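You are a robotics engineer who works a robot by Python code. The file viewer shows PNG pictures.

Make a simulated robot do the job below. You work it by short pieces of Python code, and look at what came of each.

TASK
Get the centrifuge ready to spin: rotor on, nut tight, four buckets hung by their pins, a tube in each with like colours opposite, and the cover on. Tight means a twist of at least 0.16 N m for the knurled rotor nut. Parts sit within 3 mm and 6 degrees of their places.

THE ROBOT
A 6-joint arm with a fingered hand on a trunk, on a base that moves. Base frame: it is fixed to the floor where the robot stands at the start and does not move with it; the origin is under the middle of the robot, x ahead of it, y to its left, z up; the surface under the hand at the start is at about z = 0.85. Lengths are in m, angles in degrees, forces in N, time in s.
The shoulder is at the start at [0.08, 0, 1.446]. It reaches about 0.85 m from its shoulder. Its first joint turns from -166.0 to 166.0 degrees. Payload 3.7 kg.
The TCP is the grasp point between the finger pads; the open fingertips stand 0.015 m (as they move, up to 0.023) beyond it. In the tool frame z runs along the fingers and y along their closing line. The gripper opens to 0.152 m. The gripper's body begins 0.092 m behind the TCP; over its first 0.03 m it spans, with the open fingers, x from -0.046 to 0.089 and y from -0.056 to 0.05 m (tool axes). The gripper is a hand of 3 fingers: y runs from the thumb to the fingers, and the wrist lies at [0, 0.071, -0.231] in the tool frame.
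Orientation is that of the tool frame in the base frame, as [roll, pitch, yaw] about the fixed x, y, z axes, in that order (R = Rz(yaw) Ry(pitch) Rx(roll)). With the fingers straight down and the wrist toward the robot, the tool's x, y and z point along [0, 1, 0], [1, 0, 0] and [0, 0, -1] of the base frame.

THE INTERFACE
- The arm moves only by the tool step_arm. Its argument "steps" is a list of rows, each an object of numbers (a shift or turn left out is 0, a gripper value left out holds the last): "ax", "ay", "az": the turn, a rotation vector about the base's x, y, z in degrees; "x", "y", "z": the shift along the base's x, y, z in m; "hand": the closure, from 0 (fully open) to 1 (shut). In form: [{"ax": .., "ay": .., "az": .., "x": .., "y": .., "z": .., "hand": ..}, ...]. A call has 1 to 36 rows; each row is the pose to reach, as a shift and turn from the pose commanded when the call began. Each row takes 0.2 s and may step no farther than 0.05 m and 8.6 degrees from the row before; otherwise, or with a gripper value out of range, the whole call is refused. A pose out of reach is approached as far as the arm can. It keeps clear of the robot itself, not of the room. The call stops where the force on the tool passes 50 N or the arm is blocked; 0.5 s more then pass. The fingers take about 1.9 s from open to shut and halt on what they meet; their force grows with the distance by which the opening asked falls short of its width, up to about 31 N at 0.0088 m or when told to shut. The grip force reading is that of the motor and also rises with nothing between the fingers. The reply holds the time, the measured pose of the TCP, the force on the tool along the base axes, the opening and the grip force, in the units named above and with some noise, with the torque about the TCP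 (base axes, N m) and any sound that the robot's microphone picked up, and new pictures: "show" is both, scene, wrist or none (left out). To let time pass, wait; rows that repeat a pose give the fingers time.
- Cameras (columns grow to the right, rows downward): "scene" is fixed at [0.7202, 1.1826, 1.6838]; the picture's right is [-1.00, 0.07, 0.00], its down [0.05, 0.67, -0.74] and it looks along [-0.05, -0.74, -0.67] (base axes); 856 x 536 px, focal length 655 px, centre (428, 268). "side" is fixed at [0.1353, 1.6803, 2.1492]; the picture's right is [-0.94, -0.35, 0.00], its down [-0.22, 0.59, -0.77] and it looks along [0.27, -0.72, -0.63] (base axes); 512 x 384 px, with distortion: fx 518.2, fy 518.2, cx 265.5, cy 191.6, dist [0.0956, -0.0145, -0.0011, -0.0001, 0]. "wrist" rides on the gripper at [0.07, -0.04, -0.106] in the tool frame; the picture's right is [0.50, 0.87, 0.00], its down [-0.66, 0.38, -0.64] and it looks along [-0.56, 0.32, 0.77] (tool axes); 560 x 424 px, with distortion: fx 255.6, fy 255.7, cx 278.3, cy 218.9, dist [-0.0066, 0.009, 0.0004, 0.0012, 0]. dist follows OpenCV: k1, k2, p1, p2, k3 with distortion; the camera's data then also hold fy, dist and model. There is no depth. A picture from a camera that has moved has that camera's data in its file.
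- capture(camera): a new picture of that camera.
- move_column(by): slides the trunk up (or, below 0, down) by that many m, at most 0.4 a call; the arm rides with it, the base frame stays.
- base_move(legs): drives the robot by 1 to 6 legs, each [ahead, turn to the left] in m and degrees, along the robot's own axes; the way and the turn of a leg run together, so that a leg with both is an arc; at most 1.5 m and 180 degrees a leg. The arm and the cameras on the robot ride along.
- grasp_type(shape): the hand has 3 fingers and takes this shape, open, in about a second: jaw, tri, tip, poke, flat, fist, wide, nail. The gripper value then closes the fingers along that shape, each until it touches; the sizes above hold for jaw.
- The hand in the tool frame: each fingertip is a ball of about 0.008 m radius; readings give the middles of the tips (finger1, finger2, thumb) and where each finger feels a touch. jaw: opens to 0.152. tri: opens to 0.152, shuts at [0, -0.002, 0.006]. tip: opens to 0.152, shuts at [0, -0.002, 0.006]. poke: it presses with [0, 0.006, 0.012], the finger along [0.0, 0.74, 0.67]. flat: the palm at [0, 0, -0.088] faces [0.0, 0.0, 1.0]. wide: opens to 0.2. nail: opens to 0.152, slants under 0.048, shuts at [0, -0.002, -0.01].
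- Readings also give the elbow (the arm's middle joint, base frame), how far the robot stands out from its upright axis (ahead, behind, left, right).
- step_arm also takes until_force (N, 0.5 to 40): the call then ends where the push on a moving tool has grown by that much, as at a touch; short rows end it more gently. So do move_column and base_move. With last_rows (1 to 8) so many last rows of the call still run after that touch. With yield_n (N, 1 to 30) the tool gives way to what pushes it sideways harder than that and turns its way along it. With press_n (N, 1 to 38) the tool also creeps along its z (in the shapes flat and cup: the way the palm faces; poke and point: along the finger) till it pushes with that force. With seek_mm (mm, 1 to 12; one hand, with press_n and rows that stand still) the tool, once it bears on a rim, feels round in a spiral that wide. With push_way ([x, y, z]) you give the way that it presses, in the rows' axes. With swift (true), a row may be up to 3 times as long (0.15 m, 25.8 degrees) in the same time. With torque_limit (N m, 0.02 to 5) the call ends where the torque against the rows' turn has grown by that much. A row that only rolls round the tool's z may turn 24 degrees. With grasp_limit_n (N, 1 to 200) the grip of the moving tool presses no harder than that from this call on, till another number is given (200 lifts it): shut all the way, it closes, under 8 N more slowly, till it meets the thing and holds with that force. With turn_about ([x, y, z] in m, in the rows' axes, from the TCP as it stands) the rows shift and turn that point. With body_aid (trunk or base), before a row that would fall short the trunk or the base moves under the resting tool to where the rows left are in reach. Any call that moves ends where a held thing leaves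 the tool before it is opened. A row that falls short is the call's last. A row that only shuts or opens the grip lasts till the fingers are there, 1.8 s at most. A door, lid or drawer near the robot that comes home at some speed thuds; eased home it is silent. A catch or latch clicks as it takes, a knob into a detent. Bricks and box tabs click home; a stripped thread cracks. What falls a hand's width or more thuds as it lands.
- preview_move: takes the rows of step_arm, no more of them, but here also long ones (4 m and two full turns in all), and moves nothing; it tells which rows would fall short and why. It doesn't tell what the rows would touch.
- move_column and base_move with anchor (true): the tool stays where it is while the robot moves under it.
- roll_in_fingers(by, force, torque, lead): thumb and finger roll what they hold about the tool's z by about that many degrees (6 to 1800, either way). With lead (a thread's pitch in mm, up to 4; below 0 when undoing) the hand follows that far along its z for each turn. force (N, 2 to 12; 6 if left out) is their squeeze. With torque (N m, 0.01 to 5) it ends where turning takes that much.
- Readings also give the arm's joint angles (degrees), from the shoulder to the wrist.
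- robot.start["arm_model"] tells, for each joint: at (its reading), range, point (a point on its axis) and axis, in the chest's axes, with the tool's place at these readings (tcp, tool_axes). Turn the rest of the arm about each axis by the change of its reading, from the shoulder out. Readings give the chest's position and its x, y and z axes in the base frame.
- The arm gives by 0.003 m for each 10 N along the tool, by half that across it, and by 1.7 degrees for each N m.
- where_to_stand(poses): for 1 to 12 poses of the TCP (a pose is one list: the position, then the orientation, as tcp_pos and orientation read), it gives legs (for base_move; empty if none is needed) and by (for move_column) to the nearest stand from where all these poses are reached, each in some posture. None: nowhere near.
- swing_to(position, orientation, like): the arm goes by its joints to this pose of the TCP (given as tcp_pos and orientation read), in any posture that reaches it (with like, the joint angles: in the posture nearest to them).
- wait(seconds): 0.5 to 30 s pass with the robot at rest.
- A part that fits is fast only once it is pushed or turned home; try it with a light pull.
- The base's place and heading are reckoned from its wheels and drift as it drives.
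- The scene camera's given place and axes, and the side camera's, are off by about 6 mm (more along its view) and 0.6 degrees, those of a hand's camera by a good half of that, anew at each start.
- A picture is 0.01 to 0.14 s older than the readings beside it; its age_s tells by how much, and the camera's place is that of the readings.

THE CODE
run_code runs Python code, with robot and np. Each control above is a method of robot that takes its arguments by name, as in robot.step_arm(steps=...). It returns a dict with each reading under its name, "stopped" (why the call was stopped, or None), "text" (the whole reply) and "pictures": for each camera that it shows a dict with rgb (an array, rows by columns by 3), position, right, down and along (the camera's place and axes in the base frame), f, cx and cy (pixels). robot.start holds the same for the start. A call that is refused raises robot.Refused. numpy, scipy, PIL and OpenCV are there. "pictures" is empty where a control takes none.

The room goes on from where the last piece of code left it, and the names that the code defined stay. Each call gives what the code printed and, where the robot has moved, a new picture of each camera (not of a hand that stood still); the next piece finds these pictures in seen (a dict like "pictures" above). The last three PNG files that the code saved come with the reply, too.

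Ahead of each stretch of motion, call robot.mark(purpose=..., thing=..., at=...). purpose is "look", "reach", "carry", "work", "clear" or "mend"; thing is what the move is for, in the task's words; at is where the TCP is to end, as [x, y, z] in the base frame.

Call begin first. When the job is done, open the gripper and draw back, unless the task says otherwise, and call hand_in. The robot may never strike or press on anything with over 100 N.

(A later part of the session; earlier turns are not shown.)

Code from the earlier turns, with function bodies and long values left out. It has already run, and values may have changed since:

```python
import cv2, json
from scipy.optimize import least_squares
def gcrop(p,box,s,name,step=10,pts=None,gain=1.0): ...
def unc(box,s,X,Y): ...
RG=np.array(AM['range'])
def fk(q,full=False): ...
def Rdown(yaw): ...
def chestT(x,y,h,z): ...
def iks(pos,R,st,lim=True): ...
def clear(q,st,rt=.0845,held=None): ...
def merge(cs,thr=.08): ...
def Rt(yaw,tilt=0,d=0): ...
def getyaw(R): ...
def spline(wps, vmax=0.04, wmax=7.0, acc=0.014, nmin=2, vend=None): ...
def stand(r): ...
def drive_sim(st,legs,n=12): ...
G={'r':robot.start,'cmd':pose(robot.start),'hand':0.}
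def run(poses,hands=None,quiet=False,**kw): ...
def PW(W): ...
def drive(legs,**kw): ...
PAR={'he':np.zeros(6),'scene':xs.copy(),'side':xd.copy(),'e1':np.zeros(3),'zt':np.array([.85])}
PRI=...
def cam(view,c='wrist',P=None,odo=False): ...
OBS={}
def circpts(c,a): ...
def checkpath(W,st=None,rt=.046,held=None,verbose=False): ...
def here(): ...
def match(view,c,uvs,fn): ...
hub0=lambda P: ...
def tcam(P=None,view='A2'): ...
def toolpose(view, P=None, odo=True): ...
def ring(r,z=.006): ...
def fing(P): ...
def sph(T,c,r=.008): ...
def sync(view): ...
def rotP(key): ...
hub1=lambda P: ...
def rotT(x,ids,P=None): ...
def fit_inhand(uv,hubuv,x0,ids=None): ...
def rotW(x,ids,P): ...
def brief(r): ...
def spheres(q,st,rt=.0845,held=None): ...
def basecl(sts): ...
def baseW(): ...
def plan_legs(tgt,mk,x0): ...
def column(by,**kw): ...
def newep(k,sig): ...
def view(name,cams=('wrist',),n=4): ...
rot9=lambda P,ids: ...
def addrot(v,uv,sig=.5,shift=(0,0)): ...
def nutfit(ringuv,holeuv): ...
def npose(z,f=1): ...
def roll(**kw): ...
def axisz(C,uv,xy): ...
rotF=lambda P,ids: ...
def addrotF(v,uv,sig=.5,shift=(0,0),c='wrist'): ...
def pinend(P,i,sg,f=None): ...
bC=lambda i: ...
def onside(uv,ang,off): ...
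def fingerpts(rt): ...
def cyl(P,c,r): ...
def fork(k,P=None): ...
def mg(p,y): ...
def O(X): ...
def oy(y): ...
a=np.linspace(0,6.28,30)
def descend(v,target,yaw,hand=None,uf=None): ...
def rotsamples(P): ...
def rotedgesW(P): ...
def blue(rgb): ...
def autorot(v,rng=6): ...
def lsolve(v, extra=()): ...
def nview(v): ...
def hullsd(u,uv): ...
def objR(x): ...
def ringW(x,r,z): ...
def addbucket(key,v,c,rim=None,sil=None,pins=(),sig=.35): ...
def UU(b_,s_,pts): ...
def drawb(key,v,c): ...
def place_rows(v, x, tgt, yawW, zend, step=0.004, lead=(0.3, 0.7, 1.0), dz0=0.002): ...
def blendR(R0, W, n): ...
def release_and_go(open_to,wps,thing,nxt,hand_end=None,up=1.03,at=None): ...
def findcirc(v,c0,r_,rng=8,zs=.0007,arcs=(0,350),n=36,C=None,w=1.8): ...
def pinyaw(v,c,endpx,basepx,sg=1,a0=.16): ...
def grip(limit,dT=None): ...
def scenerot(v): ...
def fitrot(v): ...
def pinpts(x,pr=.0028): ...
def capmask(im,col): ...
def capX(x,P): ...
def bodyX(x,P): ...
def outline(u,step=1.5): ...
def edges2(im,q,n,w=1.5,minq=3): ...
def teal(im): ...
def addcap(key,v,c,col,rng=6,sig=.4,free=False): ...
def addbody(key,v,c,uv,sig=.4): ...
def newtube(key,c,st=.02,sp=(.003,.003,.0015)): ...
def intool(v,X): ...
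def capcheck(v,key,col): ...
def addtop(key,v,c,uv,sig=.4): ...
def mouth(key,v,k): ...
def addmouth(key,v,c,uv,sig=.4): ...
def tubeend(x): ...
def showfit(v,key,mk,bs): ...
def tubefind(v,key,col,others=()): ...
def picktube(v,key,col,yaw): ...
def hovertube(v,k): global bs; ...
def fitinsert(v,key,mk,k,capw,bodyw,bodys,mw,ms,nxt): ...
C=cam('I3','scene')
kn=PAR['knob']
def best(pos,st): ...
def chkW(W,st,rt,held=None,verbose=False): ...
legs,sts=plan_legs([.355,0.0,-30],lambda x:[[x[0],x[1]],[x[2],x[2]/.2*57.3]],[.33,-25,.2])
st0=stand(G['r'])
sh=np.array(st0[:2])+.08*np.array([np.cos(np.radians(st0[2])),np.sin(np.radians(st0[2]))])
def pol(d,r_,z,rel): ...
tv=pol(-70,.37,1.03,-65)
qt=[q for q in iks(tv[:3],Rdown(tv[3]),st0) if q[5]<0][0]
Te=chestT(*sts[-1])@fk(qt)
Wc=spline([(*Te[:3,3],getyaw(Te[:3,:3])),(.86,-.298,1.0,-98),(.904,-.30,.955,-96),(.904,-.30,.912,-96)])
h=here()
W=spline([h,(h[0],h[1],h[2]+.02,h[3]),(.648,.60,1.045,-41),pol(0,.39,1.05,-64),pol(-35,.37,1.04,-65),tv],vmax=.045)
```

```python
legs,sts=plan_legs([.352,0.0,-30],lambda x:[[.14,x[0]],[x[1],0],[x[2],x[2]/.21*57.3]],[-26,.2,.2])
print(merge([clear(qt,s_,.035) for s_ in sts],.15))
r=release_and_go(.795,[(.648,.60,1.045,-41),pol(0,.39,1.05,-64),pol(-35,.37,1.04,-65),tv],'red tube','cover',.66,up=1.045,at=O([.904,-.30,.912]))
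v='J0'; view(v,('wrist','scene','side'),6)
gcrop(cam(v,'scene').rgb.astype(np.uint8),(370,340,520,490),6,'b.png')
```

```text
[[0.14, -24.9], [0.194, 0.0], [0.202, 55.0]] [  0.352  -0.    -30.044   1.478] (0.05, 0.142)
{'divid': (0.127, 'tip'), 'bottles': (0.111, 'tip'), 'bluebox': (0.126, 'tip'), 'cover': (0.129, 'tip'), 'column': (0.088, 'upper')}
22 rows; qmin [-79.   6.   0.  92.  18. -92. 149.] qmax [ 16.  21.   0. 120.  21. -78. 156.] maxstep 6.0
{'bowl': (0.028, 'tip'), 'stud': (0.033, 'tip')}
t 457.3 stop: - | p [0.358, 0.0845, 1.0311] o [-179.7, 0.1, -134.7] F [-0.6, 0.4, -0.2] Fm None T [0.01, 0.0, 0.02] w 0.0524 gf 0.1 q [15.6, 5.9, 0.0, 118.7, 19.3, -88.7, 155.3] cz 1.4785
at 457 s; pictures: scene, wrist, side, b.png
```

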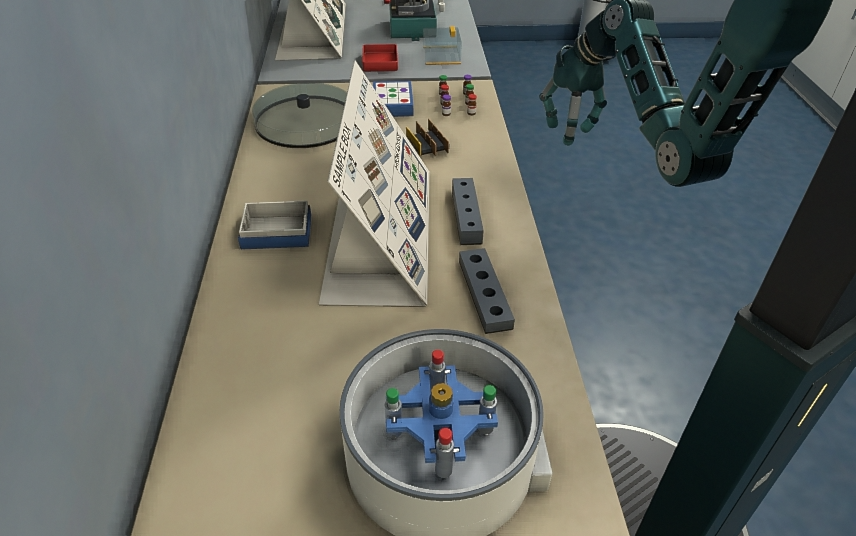

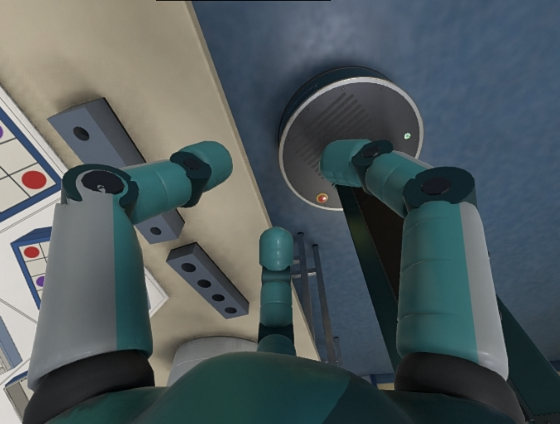

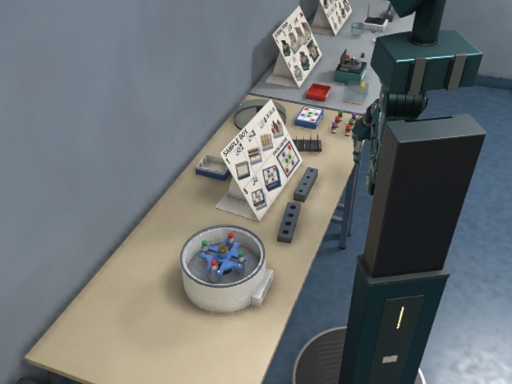

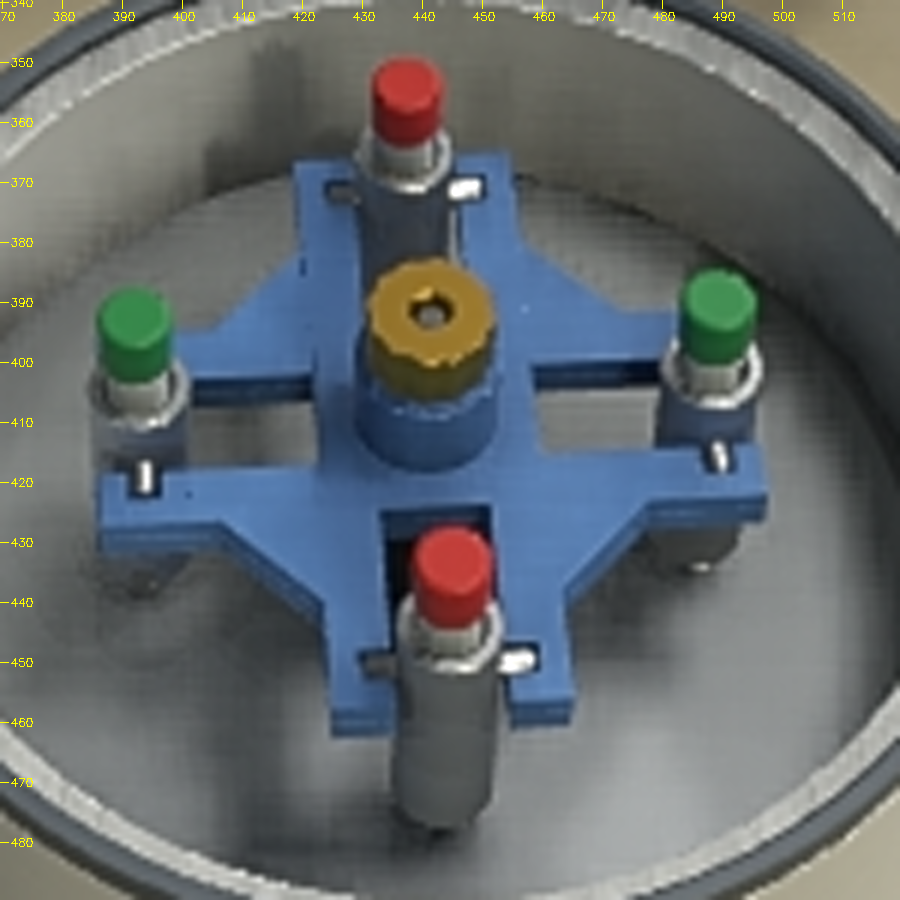

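```python
robot.mark(purpose='reach',thing='cover',at=[float(t) for t in O([.904,-.30,.912])])
legs_out=legs
r=drive(legs); newep(5,np.array([.01,.01,.015])); print(baseW(),r['text'][-300:])
v='K0'; view(v,('wrist','scene','side'),6)
C=cam(v); kn=PAR['knob']
gcrop(C.rgb.astype(np.uint8),(0,0,560,424),2,'a.png',step=40,pts=np.vstack([C.proj(circpts([kn[0],kn[1],.892,.126],a)),C.proj(circpts([*kn,.015],a[::3])),C.proj(np.array([PAR[k] for k in('pu','re','gr','signbase2','signBotFar','tr2')]))]))
```

```text
t 462.8 stop: - | p [0.7067, -0.2649, 1.0308] o [-179.7, -0.1, -105.0] F [0.3, 0.5, 0.4] Fm None T [-0.01, -0.01, -0.01] w 0.0524 gf 0.1 q [15.3, 5.8, 0.0, 118.8, 18.8, -88.5, 155.7] cz 1.4775
base [0.3526, 0.0091, -29.3]
(np.float64(0.3466697668648131), np.float64(-0.001426951497089957), np.float64(-29.743791899444837), 1.4775) 155.7]
elbow: [0.4698, -0.0803, 1.1399]
trunk travel left (down, up): [-0.838, 0.002]
robot x, y, heading: [0.3526, 0.0091, -29.3]
stands out: [0.522, 0.268, 0.304, 0.304]
chest position: [0.3526, 0.0076, 1.4775]
chest axes: [[0.8695, -0.494, 0.0004], [0.494, 0.8695, 0.0001], [-0.0004, 0.0001, 1.0]]
at 463 s; pictures: scene, wrist, side, a.png
```

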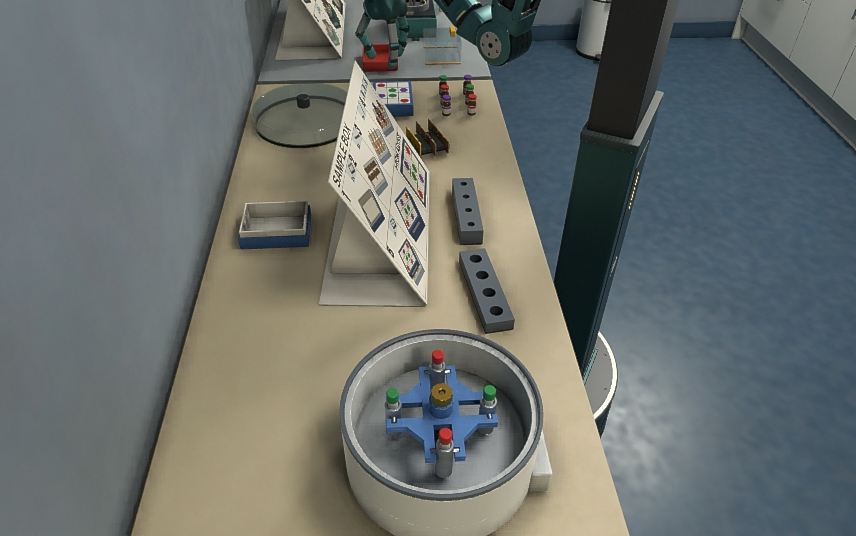

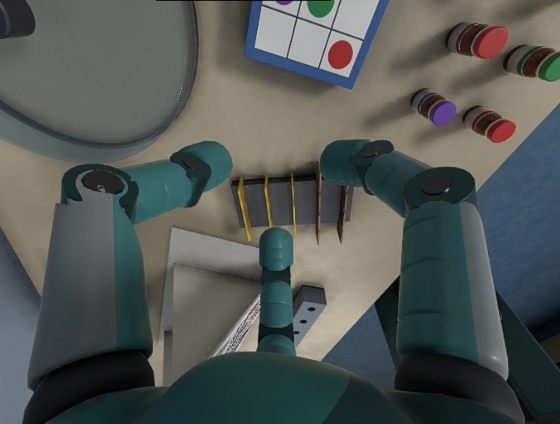

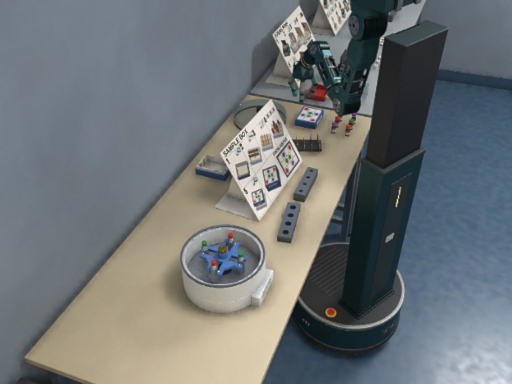

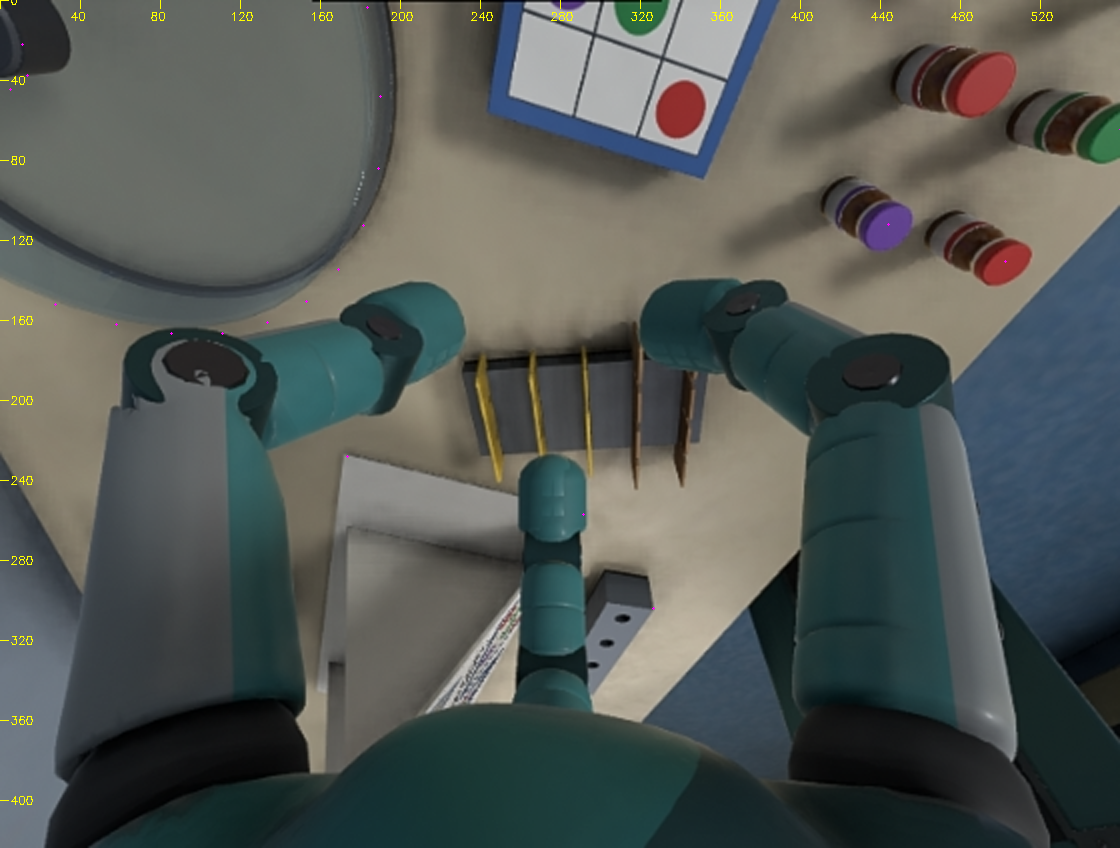

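```python
PAR['cv']=np.array([.904,-.301,.8514,0,0,0]); PRI['cv']=(PAR['cv'].copy(),np.array([.01,.01,.0004,.002,.002,.001]))
PAR['cd']=np.array([.126,.041,.125,.015,.066]); PRI['cd']=(PAR['cd'].copy(),np.array([.003,.004,.003,.002,.004]))
AF=np.linspace(0,2*np.pi,240,endpoint=False)
def ringF(x,r,z): return np.c_[r*np.cos(AF),r*np.sin(AF),np.full(len(AF),z)]@objR(x).T+x[:3]
def covparts(x,P):
    d=P['cd']; return dict(bot=ringF(x,d[0],0),top=ringF(x,d[2],d[1]),all=np.vstack([ringF(x,d[0],0),ringF(x,d[2],d[1])]),knob=np.vstack([ringW(x,d[3],d[1]),ringW(x,d[3],d[4])]),ktop=ringW(x,d[3],d[4]))
def addcov(key,v,c,sig=.5,**parts):
    OBS[(key,v,c)]=(v,c,lambda C,P:np.concatenate([hullsd(C.proj(covparts(P[key],P)[k]),uv)/sig for k,uv in parts.items()]))
def drawcov(key,v,c,ks=('bot','top','knob')):
    cp=covparts(PAR[key],PAR); return np.vstack([cam(v,c).proj(cp[k][::2]) for k in ks])
addcov('cv',v,'wrist',sig=.7,bot=UU((0,0),2,[(394,20),(396,80),(388,160),(365,215),(340,255)]),top=UU((0,0),2,[(30,294),(110,320),(170,326),(230,322),(290,300)]),knob=UU((0,0),2,[(70,45),(58,10),(45,73)]))
addcov('cv',v,'scene',sig=.5,bot=UU((240,70),8,[(160,530),(235,580),(390,620),(480,624),(660,600),(760,562)]),top=UU((240,70),8,[(98,320),(110,270),(160,215),(280,150),(440,112),(600,105),(760,135)]),knob=UU((240,70),8,[(502,190),(455,230),(560,250),(505,308),(458,275),(558,280)]))
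for nm,uv in(('pu',(886,226)),('re',(1003,262)),('signbase2',(343,454)),('tr2',(653,607))):
    OBS[(nm,v,'wrist')]=(v,'wrist',lambda C,P,nm=nm,uv=uv:(C.proj(P[nm])[0]-unc((0,0),2,*uv))/1.)
PRI['e5']=(PAR['e4'].copy(),np.array([.01,.01,.015]))
s=lsolve(v,['cv','cd','e5']); print(PAR['cv'],PAR['cd'],PAR['e5'],PAR['e4'],G['sd'],np.abs(s.fun).max())
gcrop(cam(v).rgb.astype(np.uint8),(0,0,240,190),4,'a.png',step=20,pts=drawcov('cv',v,'wrist'))
```

```text
[ 0.9055 -0.2991  0.8515  0.0014 -0.0003  0.    ] [0.1251 0.0418 0.1245 0.0151 0.0666] [-0.0061 -0.0128 -0.0032] [-0.0014 -0.0129 -0.0077] {'n_K0': array([0.0011, 0.0011, 0.0005, 0.0018, 0.0021, 0.002 ]), 'cv': array([0.0005, 0.0011, 0.0004, 0.0022, 0.002 , 0.001 ]), 'cd': array([0.0007, 0.001 , 0.0007, 0.0004, 0.0014]), 'e5': array([0.0035, 0.0013, 0.004 ])} 2.6389998828671377
at 463 s; pictures: a.png
```

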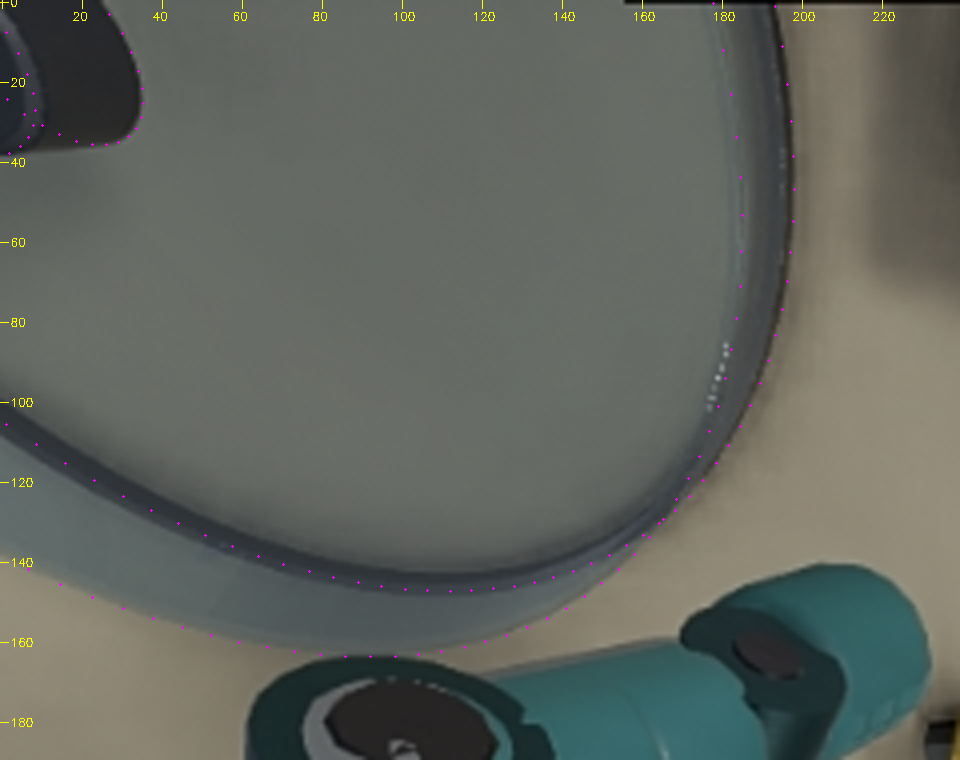

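```python
k=O(np.r_[PAR['cv'][:2],.912]); yp=oy(-100); h=here(); print(k,iks(k,Rdown(yp),stand(G['r'])))
W=spline([h,(k[0]-.06,k[1]+.006,1.0,yp-1),(k[0],k[1],.948,yp)],vmax=.04,acc=.01,vend=.007); checkpath(W,rt=.035)
robot.mark(purpose='reach',thing='cover',at=[float(t) for t in k])
r=run(blendR(G['cmd'][1],W,3))
v='K1'; view(v,('wrist','scene'),6)
gcrop(cam(v).rgb.astype(np.uint8),(0,0,560,424),2,'a.png',step=40,pts=drawcov('cv',v,'wrist'))
gcrop(cam(v).rgb.astype(np.uint8),(225,110,335,220),8,'b.png',pts=drawcov('cv',v,'wrist'),gain=1.5)
```

```text
[ 0.9144 -0.2855  0.912 ] [array([  0.4997,  37.9506,   0.    ,  40.346 ,  19.3072, -41.6659, 149.7803]), array([   0.4997,   37.9506,    0.    ,   40.346 , -160.6928,   41.6659,  -30.2197])]
11 rows; qmin [  0.   6.   0.  53.  15. -88. 154.] qmax [ 15.  35.   0. 118.  18. -52. 158.] maxstep 10.0
{'cover': (0.041, 'tip'), 'knob': (0.019, 'tip')}
t 465.4 stop: - | p [0.916, -0.2854, 0.9468] o [179.8, 0.0, -99.9] F [0.2, 0.1, 0.1] Fm None T [-0.03, 0.04, -0.01] w 0.0523 gf 0.0 q [0.2, 35.6, 0.0, 52.9, 16.1, -51.5, 154.3] cz 1.4779
at 465 s; pictures: scene, wrist, side, a.png, b.png
```

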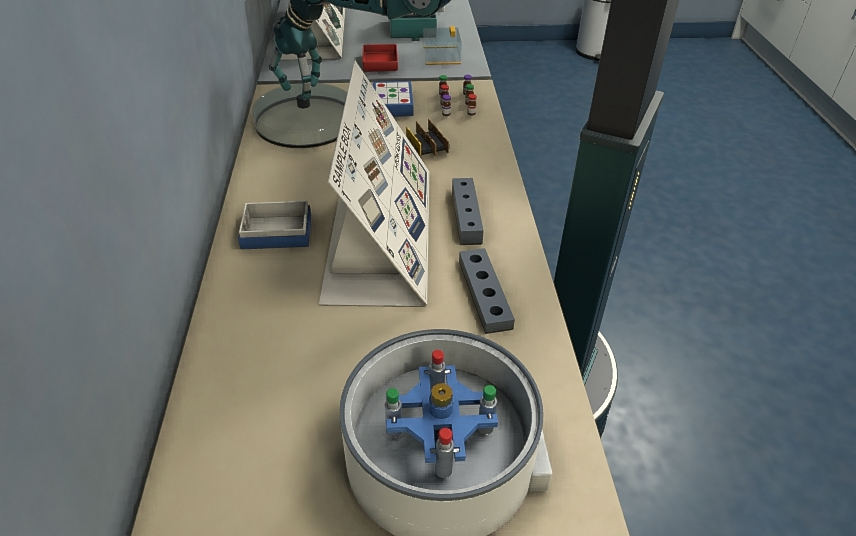

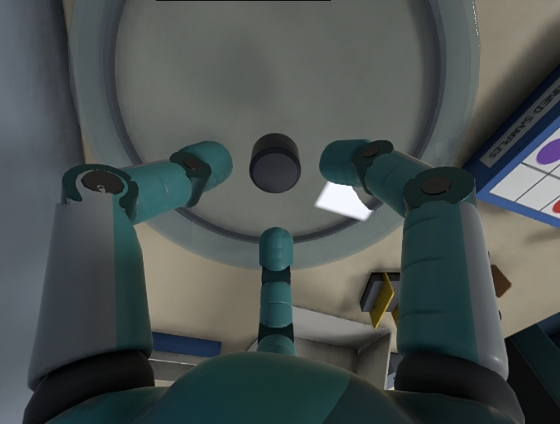

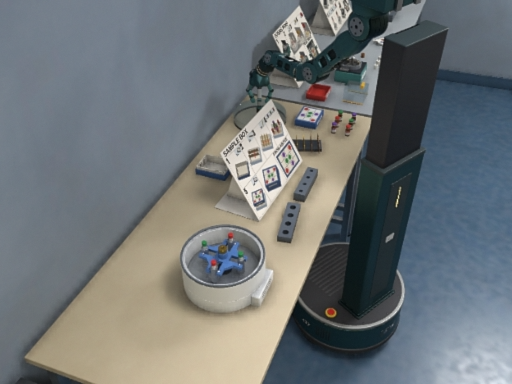

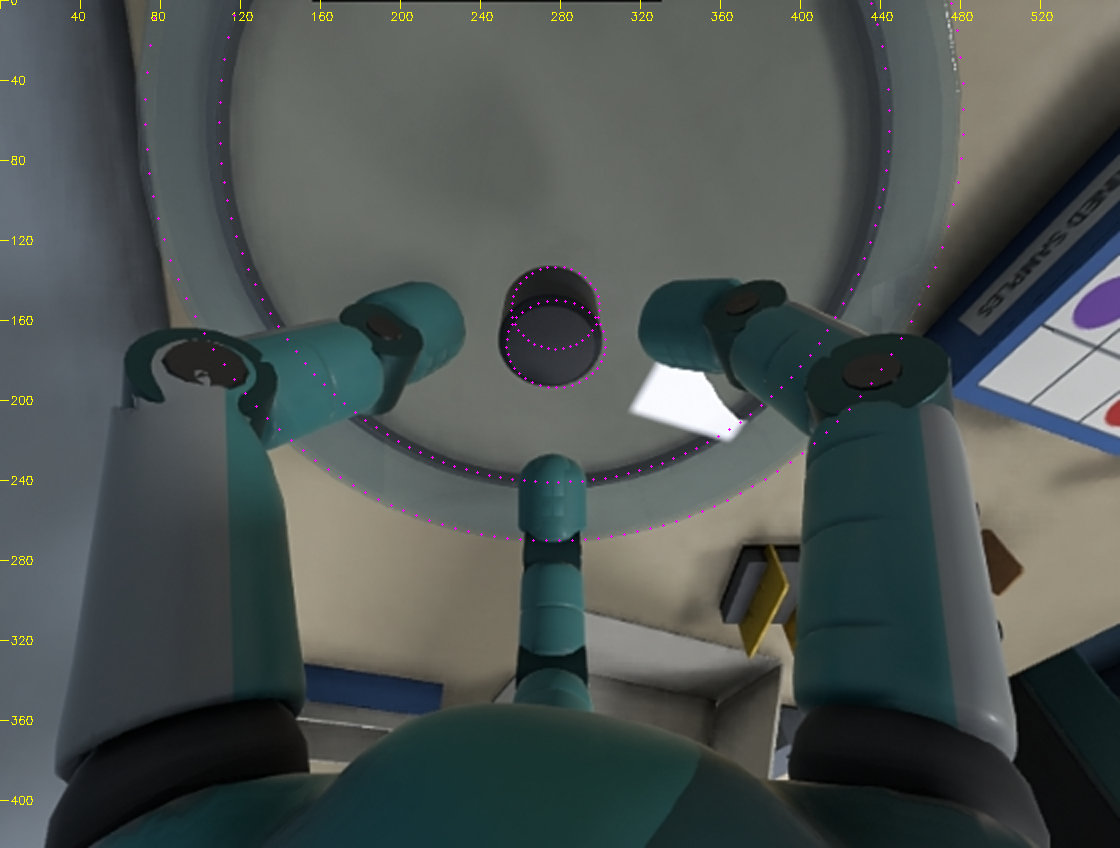

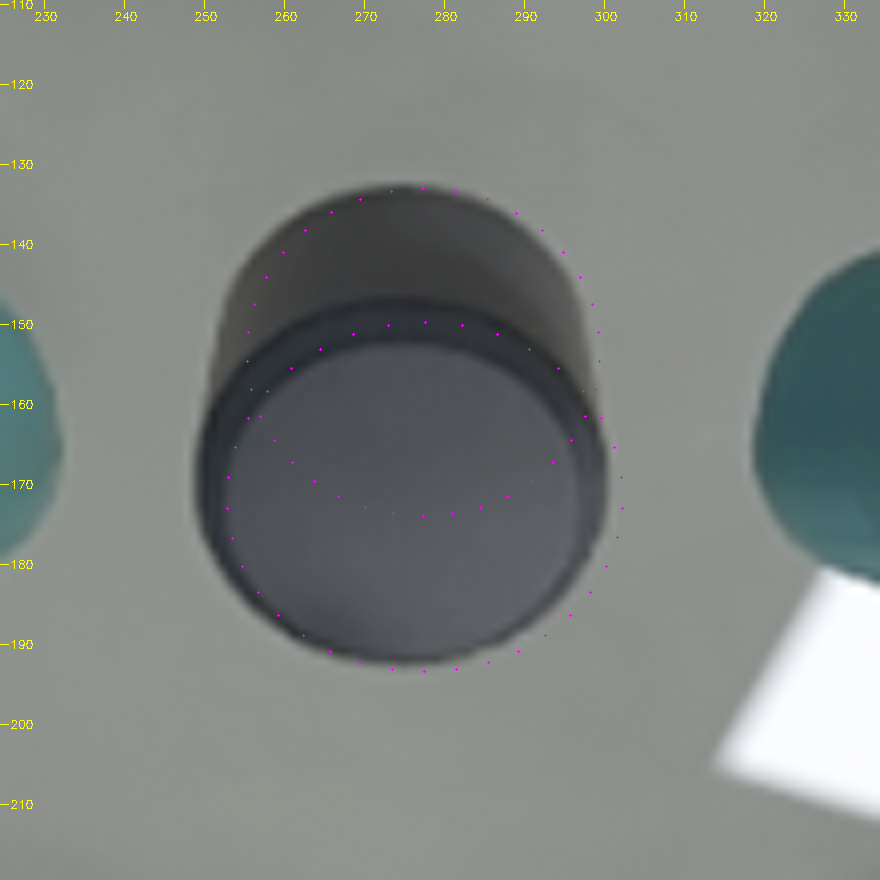

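```python
def covparts(x,P):
    d=P['cd']; return dict(bot=ringF(x,d[0],0),top=ringF(x,d[2],d[1]),knob=np.vstack([ringW(x,d[3],d[1]),ringW(x,d[3],d[4]-.002),ringW(x,d[3]-.002,d[4])]),ktop=ringW(x,d[3]-.002,d[4]))
# where the fingers and the palm hide the view
def handmask(im):
    m=np.zeros(im.shape[:2],np.uint8)
    for poly in([(20,424),(50,195),(60,160),(165,150),(200,135),(275,130),(275,205),(215,215),(145,228),(160,350),(160,424)],[(275,130),(395,132),(440,160),(482,165),(520,390),(530,424),(390,424),(395,225),(275,205)],[(252,195),(300,195),(300,424),(252,424)],[(100,345),(450,345),(450,424),(100,424)]): cv2.fillPoly(m,[np.array(poly)],1)
    return m
def autoedge(v,c,X,w,mask=None,minq=2,step=6):
    C=cam(v,c); q,n=outline(C.proj(X),step); H_,W_=C.rgb.shape[:2]; ok=(q[:,0]>6)&(q[:,0]<W_-7)&(q[:,1]>6)&(q[:,1]<H_-7); q,n=q[ok],n[ok]
    if mask is not None: ok=mask[q[:,1].astype(int),q[:,0].astype(int)]==0; q,n=q[ok],n[ok]
    return edges2(C.rgb,q,n,w,minq)[0]
HM=handmask(cam(v).rgb)
kn1=UU((225,110),8,[(405,183),(310,205),(500,205),(240,270),(568,270),(215,350),(590,350),(194,470),(608,470),(230,585),(575,585),(310,648),(495,648),(403,666)])
kt1=UU((225,110),8,[(403,342),(226,500),(578,500),(280,385),(525,385),(290,625),(515,622)])
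addcov('cv',v,'wrist',sig=.5,knob=kn1,ktop=kt1); lsolve(v,[])
for it in range(2):
    cp=covparts(PAR['cv'],PAR); et=autoedge(v,'wrist',cp['top'],2.5,HM)
    addcov('cv',v,'wrist',sig=.6,knob=kn1,ktop=kt1,top=et)
    vs=('K0','K1'); keys=['cv','cd','e5','n_K0','n_K1']; n_=[len(PAR[k_]) for k_ in keys]; idx=np.r_[0,np.cumsum(n_)]; ob=[o_ for o_ in OBS.values() if o_[0] in vs]
    def un(x_): P=dict(PAR); P.update({k_:x_[idx[i]:idx[i+1]] for i,k_ in enumerate(keys)}); return P
    def ff(x_):
        P=un(x_); return np.concatenate([o_[2](cam(o_[0],o_[1],P),P) for o_ in ob]+[(P[k_]-PRI[k_][0])/PRI[k_][1] for k_ in keys])
    s=least_squares(ff,np.concatenate([PAR[k_] for k_ in keys]),loss='soft_l1',f_scale=1.5,x_scale=.001); PAR.update(un(s.x))
print({k_:PAR[k_] for k_ in keys},np.sqrt(np.mean(s.fun**2)))
print('knob top in tool',intool(v,PAR['cv'][:3]+[0,0,PAR['cd'][4]]))
gcrop(cam(v).rgb.astype(np.uint8),(50,0,500,290),2.5,'a.png',step=40,pts=drawcov('cv',v,'wrist'),gain=1.3)
```

```text
{'cv': array([ 0.9053, -0.2989,  0.8516, -0.0016, -0.0009, -0.    ]), 'cd': array([0.1252, 0.0421, 0.1252, 0.0153, 0.0677]), 'e5': array([-0.0085, -0.0125, -0.002 ]), 'n_K0': array([ 0.0006, -0.    , -0.0003, -0.    ,  0.0001,  0.0003]), 'n_K1': array([-0.0007,  0.    , -0.0035,  0.009 , -0.0002,  0.0001])} 1.5123067996120478
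knob top in tool [ 0.0004 -0.0011  0.0265]
at 465 s; pictures: a.png
```

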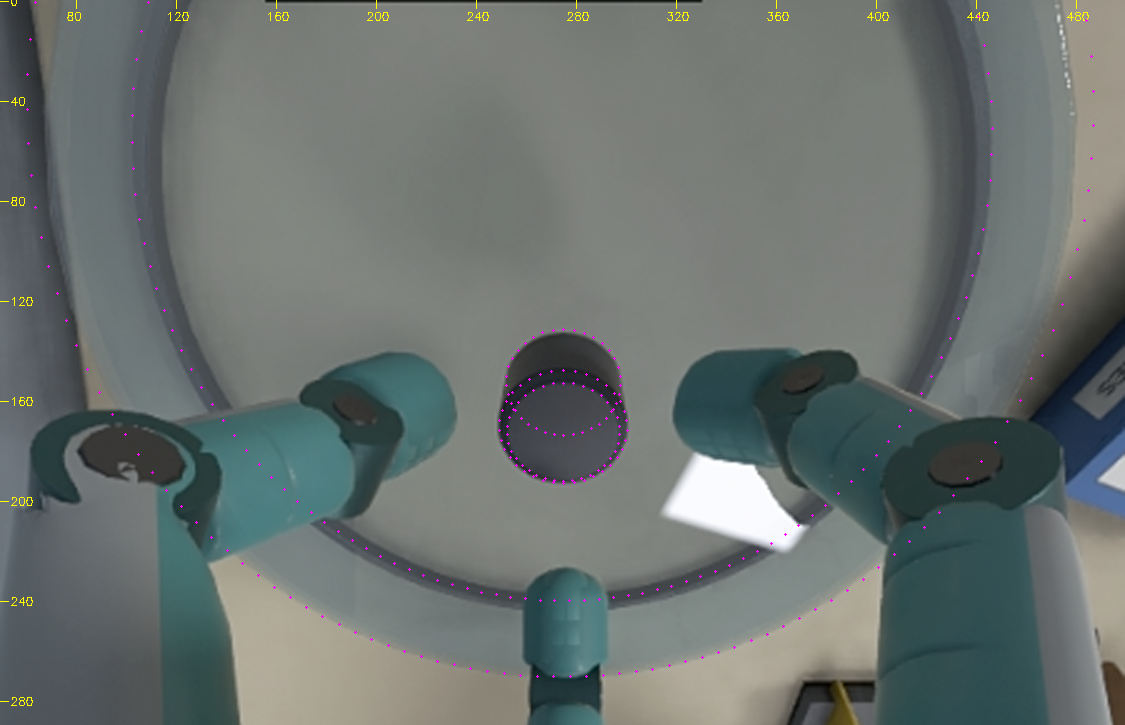

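```python
PAR['n_K1']=np.zeros(6); PAR['n_K0']=np.zeros(6); PAR['e5']=np.array([-0.0075,-0.0128,-0.0032]); PAR['cd']=np.array([0.1251,0.0418,0.1245,0.0155,0.0666]); PAR['cv']=np.array([0.9055,-0.2991,0.8515,0,0,0])
def joint(vs,keys):
    n_=[len(PAR[k_]) for k_ in keys]; idx=np.r_[0,np.cumsum(n_)]; ob=[o_ for o_ in OBS.values() if o_[0] in vs]
    def un(x_): P=dict(PAR); P.update({k_:x_[idx[i]:idx[i+1]] for i,k_ in enumerate(keys)}); return P
    def ff(x_):
        P=un(x_); cs={(o_[0],o_[1]):None for o_ in ob}; cs={k_:cam(*k_,P) for k_ in cs}
        return np.concatenate([o_[2](cs[o_[:2]],P) for o_ in ob]+[(P[k_]-PRI[k_][0])/PRI[k_][1] for k_ in keys if k_ in PRI])
    s=least_squares(ff,np.concatenate([PAR[k_] for k_ in keys]),loss='soft_l1',f_scale=1.5,x_scale=.001); PAR.update(un(s.x))
    sd_=np.sqrt(np.abs(np.diag(np.linalg.pinv(s.jac.T@s.jac)))); G['sd']={k_:sd_[idx[i]:idx[i+1]] for i,k_ in enumerate(keys)}
    for k_ in keys: print(k_,PAR[k_],G['sd'][k_])
    print('rms',np.sqrt(np.mean(s.fun**2))); return s
tp=UU((50,0),2.5,[(57,30),(50,130),(66,280),(250,568),(340,625),(450,665),(680,665),(790,622),(880,565),(1055,310),(1072,200),(1074,120)])
addcov('cv',v,'wrist',sig=.7,knob=kn1,ktop=kt1,top=tp); s=joint(vs,keys)
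cp=covparts(PAR['cv'],PAR); et=autoedge(v,'wrist',cp['top'],1.5,HM); 
addcov('cv',v,'wrist',sig=.6,knob=kn1,ktop=kt1,top=et); s=joint(vs,keys)
print('knob top in tool',intool(v,PAR['cv'][:3]+[0,0,PAR['cd'][4]]))
gcrop(cam(v).rgb.astype(np.uint8),(50,0,500,290),2.5,'a.png',step=40,pts=drawcov('cv',v,'wrist'),gain=1.3)
gcrop(cam(v).rgb.astype(np.uint8),(400,20,500,140),8,'b.png',step=10,pts=drawcov('cv',v,'wrist'),gain=1.3)
```

```text
cv [ 0.9054 -0.2992  0.8515  0.0029  0.0017  0.    ] [0.0005 0.0011 0.0004 0.0023 0.0019 0.001 ]
cd [0.1255 0.0422 0.1247 0.0158 0.0669] [0.0007 0.0009 0.0006 0.0002 0.0009]
e5 [-0.0072 -0.013  -0.0033] [0.0033 0.0011 0.0037]
n_K0 [ 0.0005  0.0003 -0.0005  0.0002 -0.0004  0.0002] [0.001  0.0009 0.0005 0.0018 0.0018 0.0019]
n_K1 [-0.0006 -0.0003 -0.0002 -0.0015  0.0007  0.0008] [0.001  0.0009 0.0005 0.0021 0.0019 0.002 ]
rms 0.7717651557663803
cv [ 0.9054 -0.2992  0.8515  0.0013  0.0004 -0.    ] [0.0005 0.0011 0.0004 0.0017 0.0015 0.001 ]
cd [0.1254 0.0423 0.1247 0.0158 0.0666] [0.0007 0.0009 0.0006 0.0001 0.0009]
e5 [-0.0073 -0.0131 -0.003 ] [0.0033 0.0011 0.0037]
n_K0 [ 0.0005  0.0004 -0.0005  0.0003 -0.0005  0.0002] [0.0009 0.0009 0.0005 0.0018 0.0019 0.0019]
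n_K1 [-0.0006 -0.0005 -0.0003  0.      0.      0.0003] [0.001  0.0009 0.0005 0.0017 0.0017 0.0018]
rms 0.8464159880881978
knob top in tool [-0.0015  0.      0.0301]
at 465 s; pictures: a.png, b.png
```

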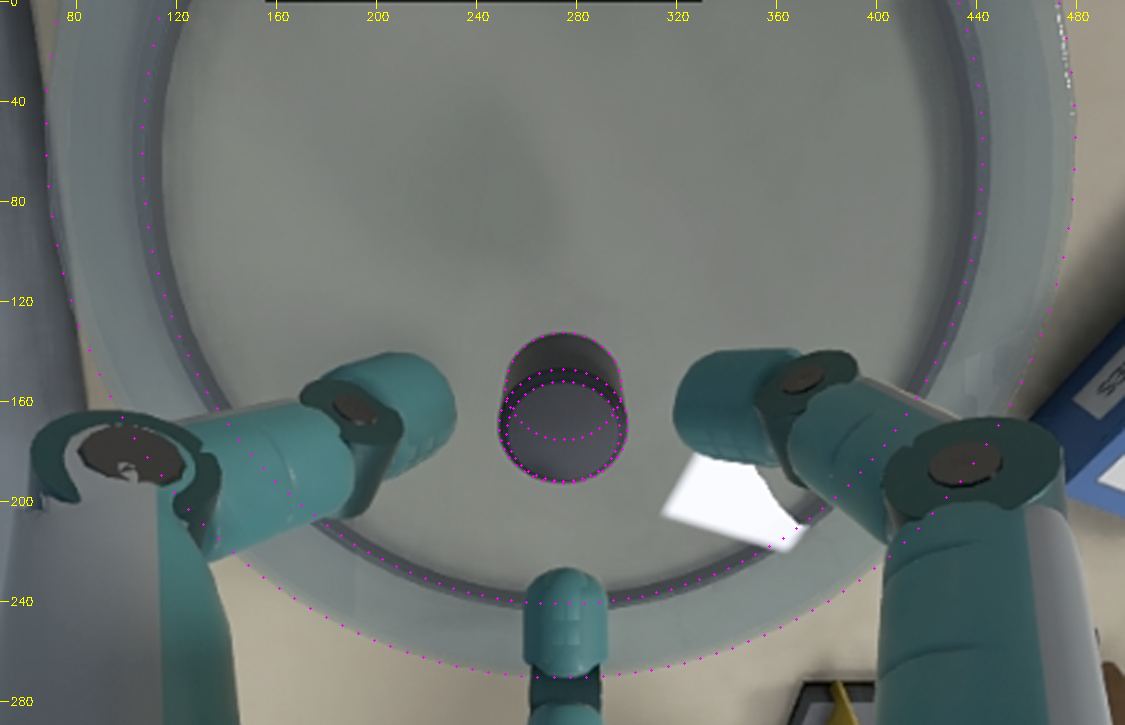

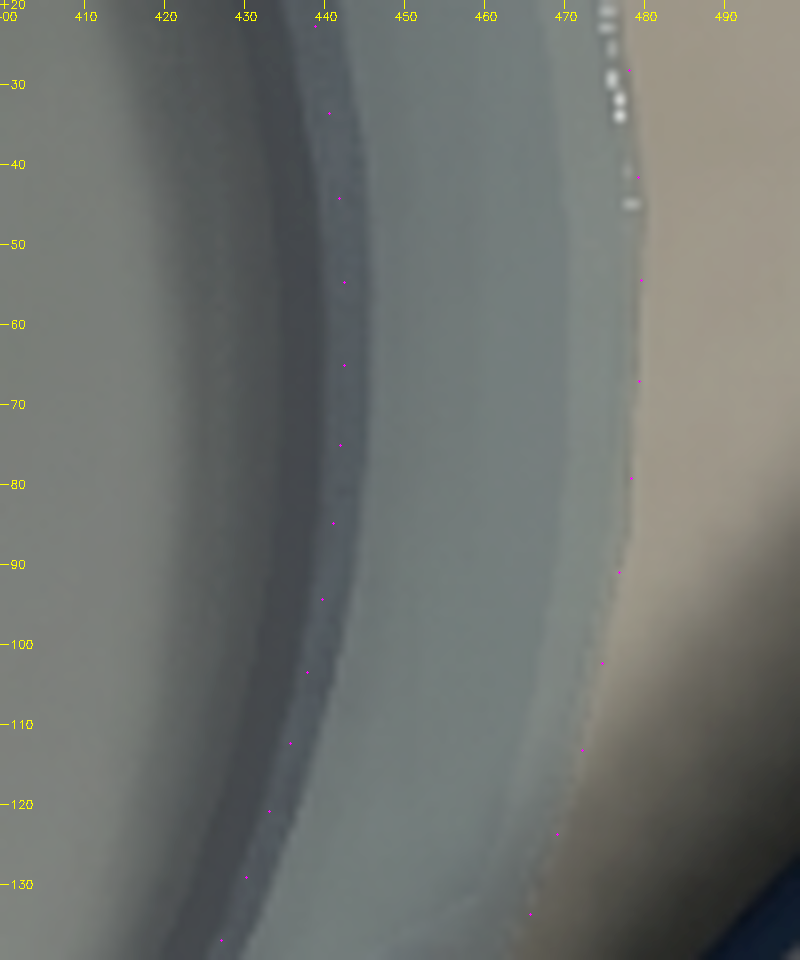

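```python
PRI['cd']=(PAR['cd'].copy(),np.array([.0005,.0005,.0003,.0001,.0005])); PRI['cv']=(PAR['cv'].copy(),np.array([.0005,.0005,.0003,.001,.001,.001]))
r=descend(v,O(np.r_[PAR['cv'][:2],.9125]),oy(-100))
v='K2'; view(v,('wrist',),5)
HM2=np.zeros((424,560),np.uint8)
for it in range(2):
    cp=covparts(PAR['cv'],PAR); et=autoedge(v,'wrist',cp['top'],3 if it==0 else 1.5,HM); ek=autoedge(v,'wrist',cp['knob'],3 if it==0 else 1.5,None,step=8)
    addcov('cv',v,'wrist',sig=.6,knob=ek,top=et); s=lsolve(v,[])
d=intool(v,PAR['cv'][:3]+[0,0,PAR['cd'][4]]); print('knob top in tool',d,PAR['n_'+v],np.sqrt(np.mean(s.fun**2)))
gcrop(cam(v).rgb.astype(np.uint8),(0,0,560,424),2,'a.png',step=40,pts=drawcov('cv',v,'wrist'),gain=1.3)
if np.hypot(d[0],d[1])<.002 and -.008<d[2]<-.003:
    r=grip(25); print(r['fingertips'],r['touch'])
```

```text
t 466.7 stop: - | p [0.9159, -0.2836, 0.9106] o [179.8, 0.1, -99.9] F [-1.0, -0.5, -0.1] Fm None T [-0.01, 0.04, -0.02] w 0.0523 gf 0.0 q [0.0, 38.1, 0.0, 40.0, 19.0, -41.6, 150.2] cz 1.4779
knob top in tool [ 0.0004 -0.0006 -0.0065] [-0.0012 -0.0007  0.0007  0.0011  0.0004  0.0009] 0.5500993825757732
t 468.8 stop: - | p [0.9156, -0.2841, 0.9135] o [179.8, 0.0, -99.9] F [-0.2, -0.4, 0.5] Fm [0.09, -0.26, 0.25] T [-0.01, 0.03, 0.0] w 0.0284 gf 17.0 q [-0.1, 37.9, 0.0, 40.4, 18.8, -41.7, 150.4] cz 1.4778
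     touch: [[0.0145, 0.009, 0.0065], [-0.013, 0.0085, 0.0059], [0.0002, -0.0158, 0.0058]]
[[0.019, 0.0117, 0.0061], [-0.0181, 0.0092, 0.0061], [-0.0005, -0.021, 0.0047]] [[0.0145, 0.009, 0.0065], [-0.013, 0.0085, 0.0059], [0.0002, -0.0158, 0.0058]]
at 469 s; pictures: scene, wrist, side, a.png
```

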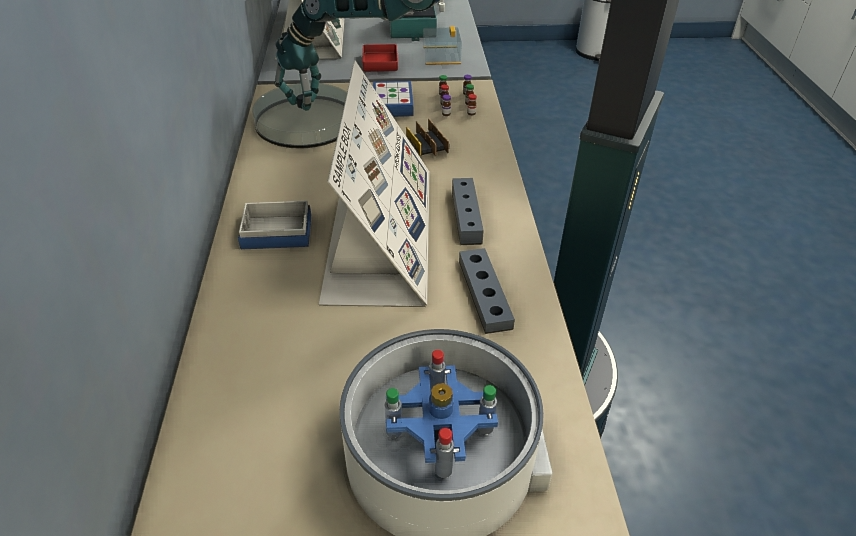

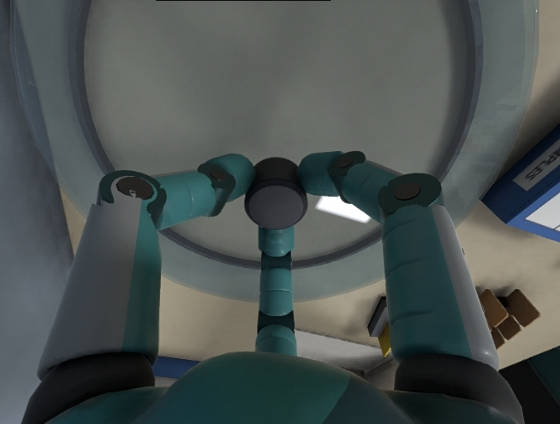

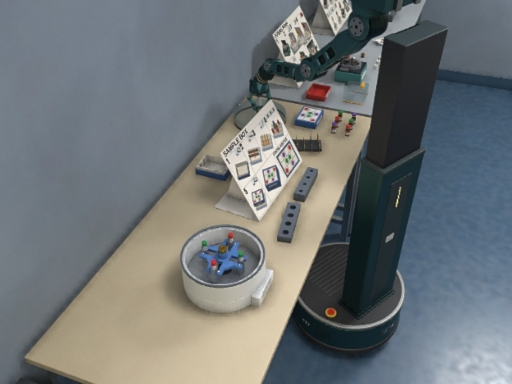

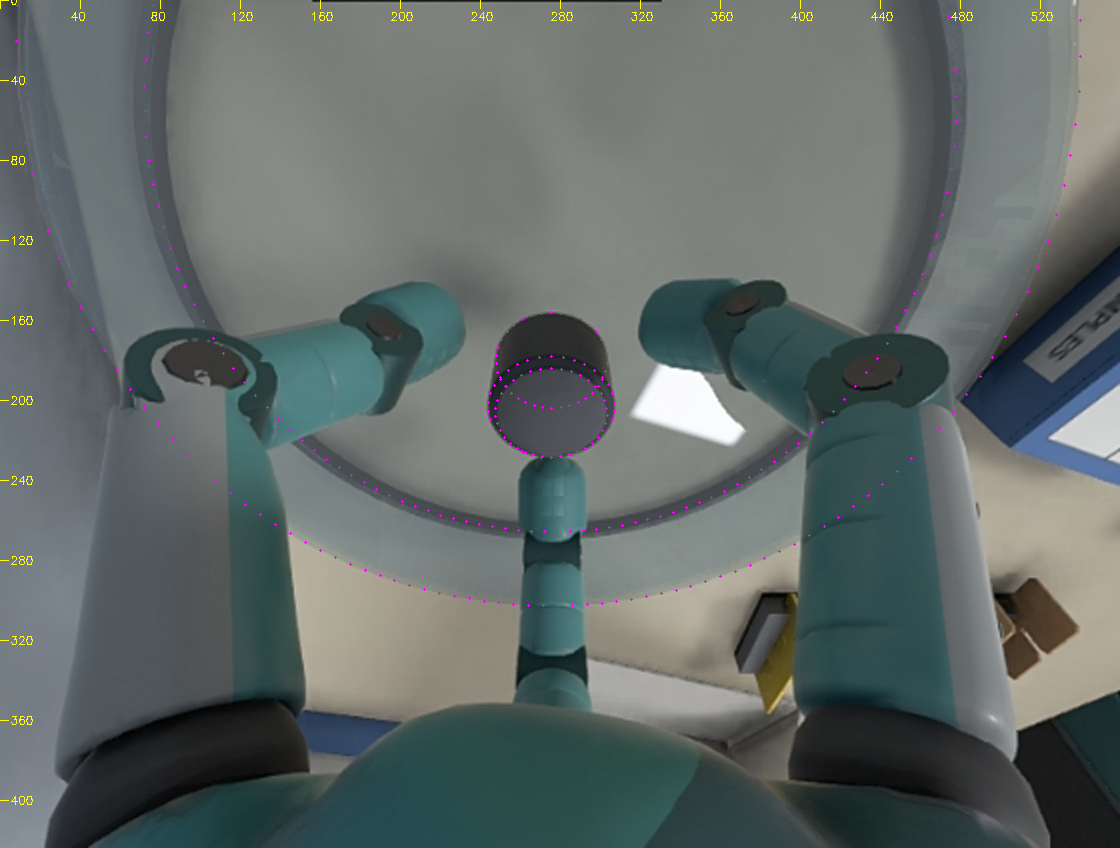

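```python
st5=stand(G['r']); sh5=np.array(st5[:2])+.08*np.array([np.cos(np.radians(st5[2])),np.sin(np.radians(st5[2]))])
d_=st5[2]-12; tv2=(sh5[0]+.37*np.cos(np.radians(d_)),sh5[1]+.37*np.sin(np.radians(d_)),1.06,d_-62); print(np.round(tv2,3))
h=here(); W=spline([h,(h[0]-.001,h[1],h[2]+.035,h[3]),(h[0]-.03,h[1]+.002,1.01,h[3]-1),tv2],vmax=.03,acc=.005,vend=.005)
qs=checkpath(W,rt=.024,held=(.126,.02,.06))
legs_back=[[-l[0],-l[1]] for l in legs_out[::-1]]; sts=drive_sim(baseW(),legs_back); print(np.round(sts[-1],3),basecl(sts),merge([clear(qs[-1],s_,.024,(.126,.02,.06)) for s_ in sts],.15))
robot.mark(purpose='carry',thing='cover',at=[float(t) for t in O([.6567,.6705,1.03])])
r=run(PW(W)); print(r['fingertips'],r['touch'])
v='K3'; view(v,('wrist','scene'),5)
p,R=toolpose(v,odo=False); p2,R2=toolpose('K2',odo=False)
PAR['hc']=np.r_[p+R@R2.T@(PAR['cv'][:3]-p2),0,0,0]; PRI['hc']=(PAR['hc'].copy(),np.array([.003,.003,.003,.05,.05,.001]))
gcrop(cam(v).rgb.astype(np.uint8),(0,0,560,424),2,'a.png',step=40,pts=drawcov('hc',v,'wrist'),gain=1.3)
```

```text
[   0.701   -0.275    1.06  -103.3  ]
16 rows; qmin [  1.   9.   0.  41.  14. -96. 150.] qmax [ 18.  38.   0. 122.  21. -43. 160.] maxstep 10.0
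{'wall': (0.027, 'held'), 'table': (0.004, 'held'), 'bluebox': (0.027, 'held'), 'cover': (-0.002, 'held'), 'knob': (-0.01, 'tip')}
[  0.176   0.485 -59.57    1.478] (0.061, 0.153) {'sign': (0.129, 'held'), 'table': (0.148, 'held'), 'tubes': (0.086, 'held'), 'divid': (0.108, 'held'), 'bottles': (0.093, 'held'), 'bluebox': (0.108, 'held'), 'cover': (0.105, 'held'), 'knob': (0.137, 'held'), 'column': (0.088, 'upper')}
t 472.3 stop: - | p [0.7011, -0.2744, 1.0606] o [-179.8, 0.4, -103.2] F [0.5, 0.8, -3.8] Fm None T [0.01, 0.04, -0.01] w 0.0294 gf 25.2 q [17.9, 8.9, 0.0, 122.1, 21.7, -95.7, 154.8] cz 1.4779
     touch: [[0.0138, 0.0083, 0.0065], [-0.0134, 0.0084, 0.005], [0.0, -0.0162, 0.0063]]
[[0.019, 0.0117, 0.0061], [-0.0187, 0.0094, 0.0047], [-0.0005, -0.021, 0.0047]] [[0.0138, 0.0083, 0.0065], [-0.0134, 0.0084, 0.005], [0.0, -0.0162, 0.0063]]
at 472 s; pictures: scene, wrist, side, a.png
```

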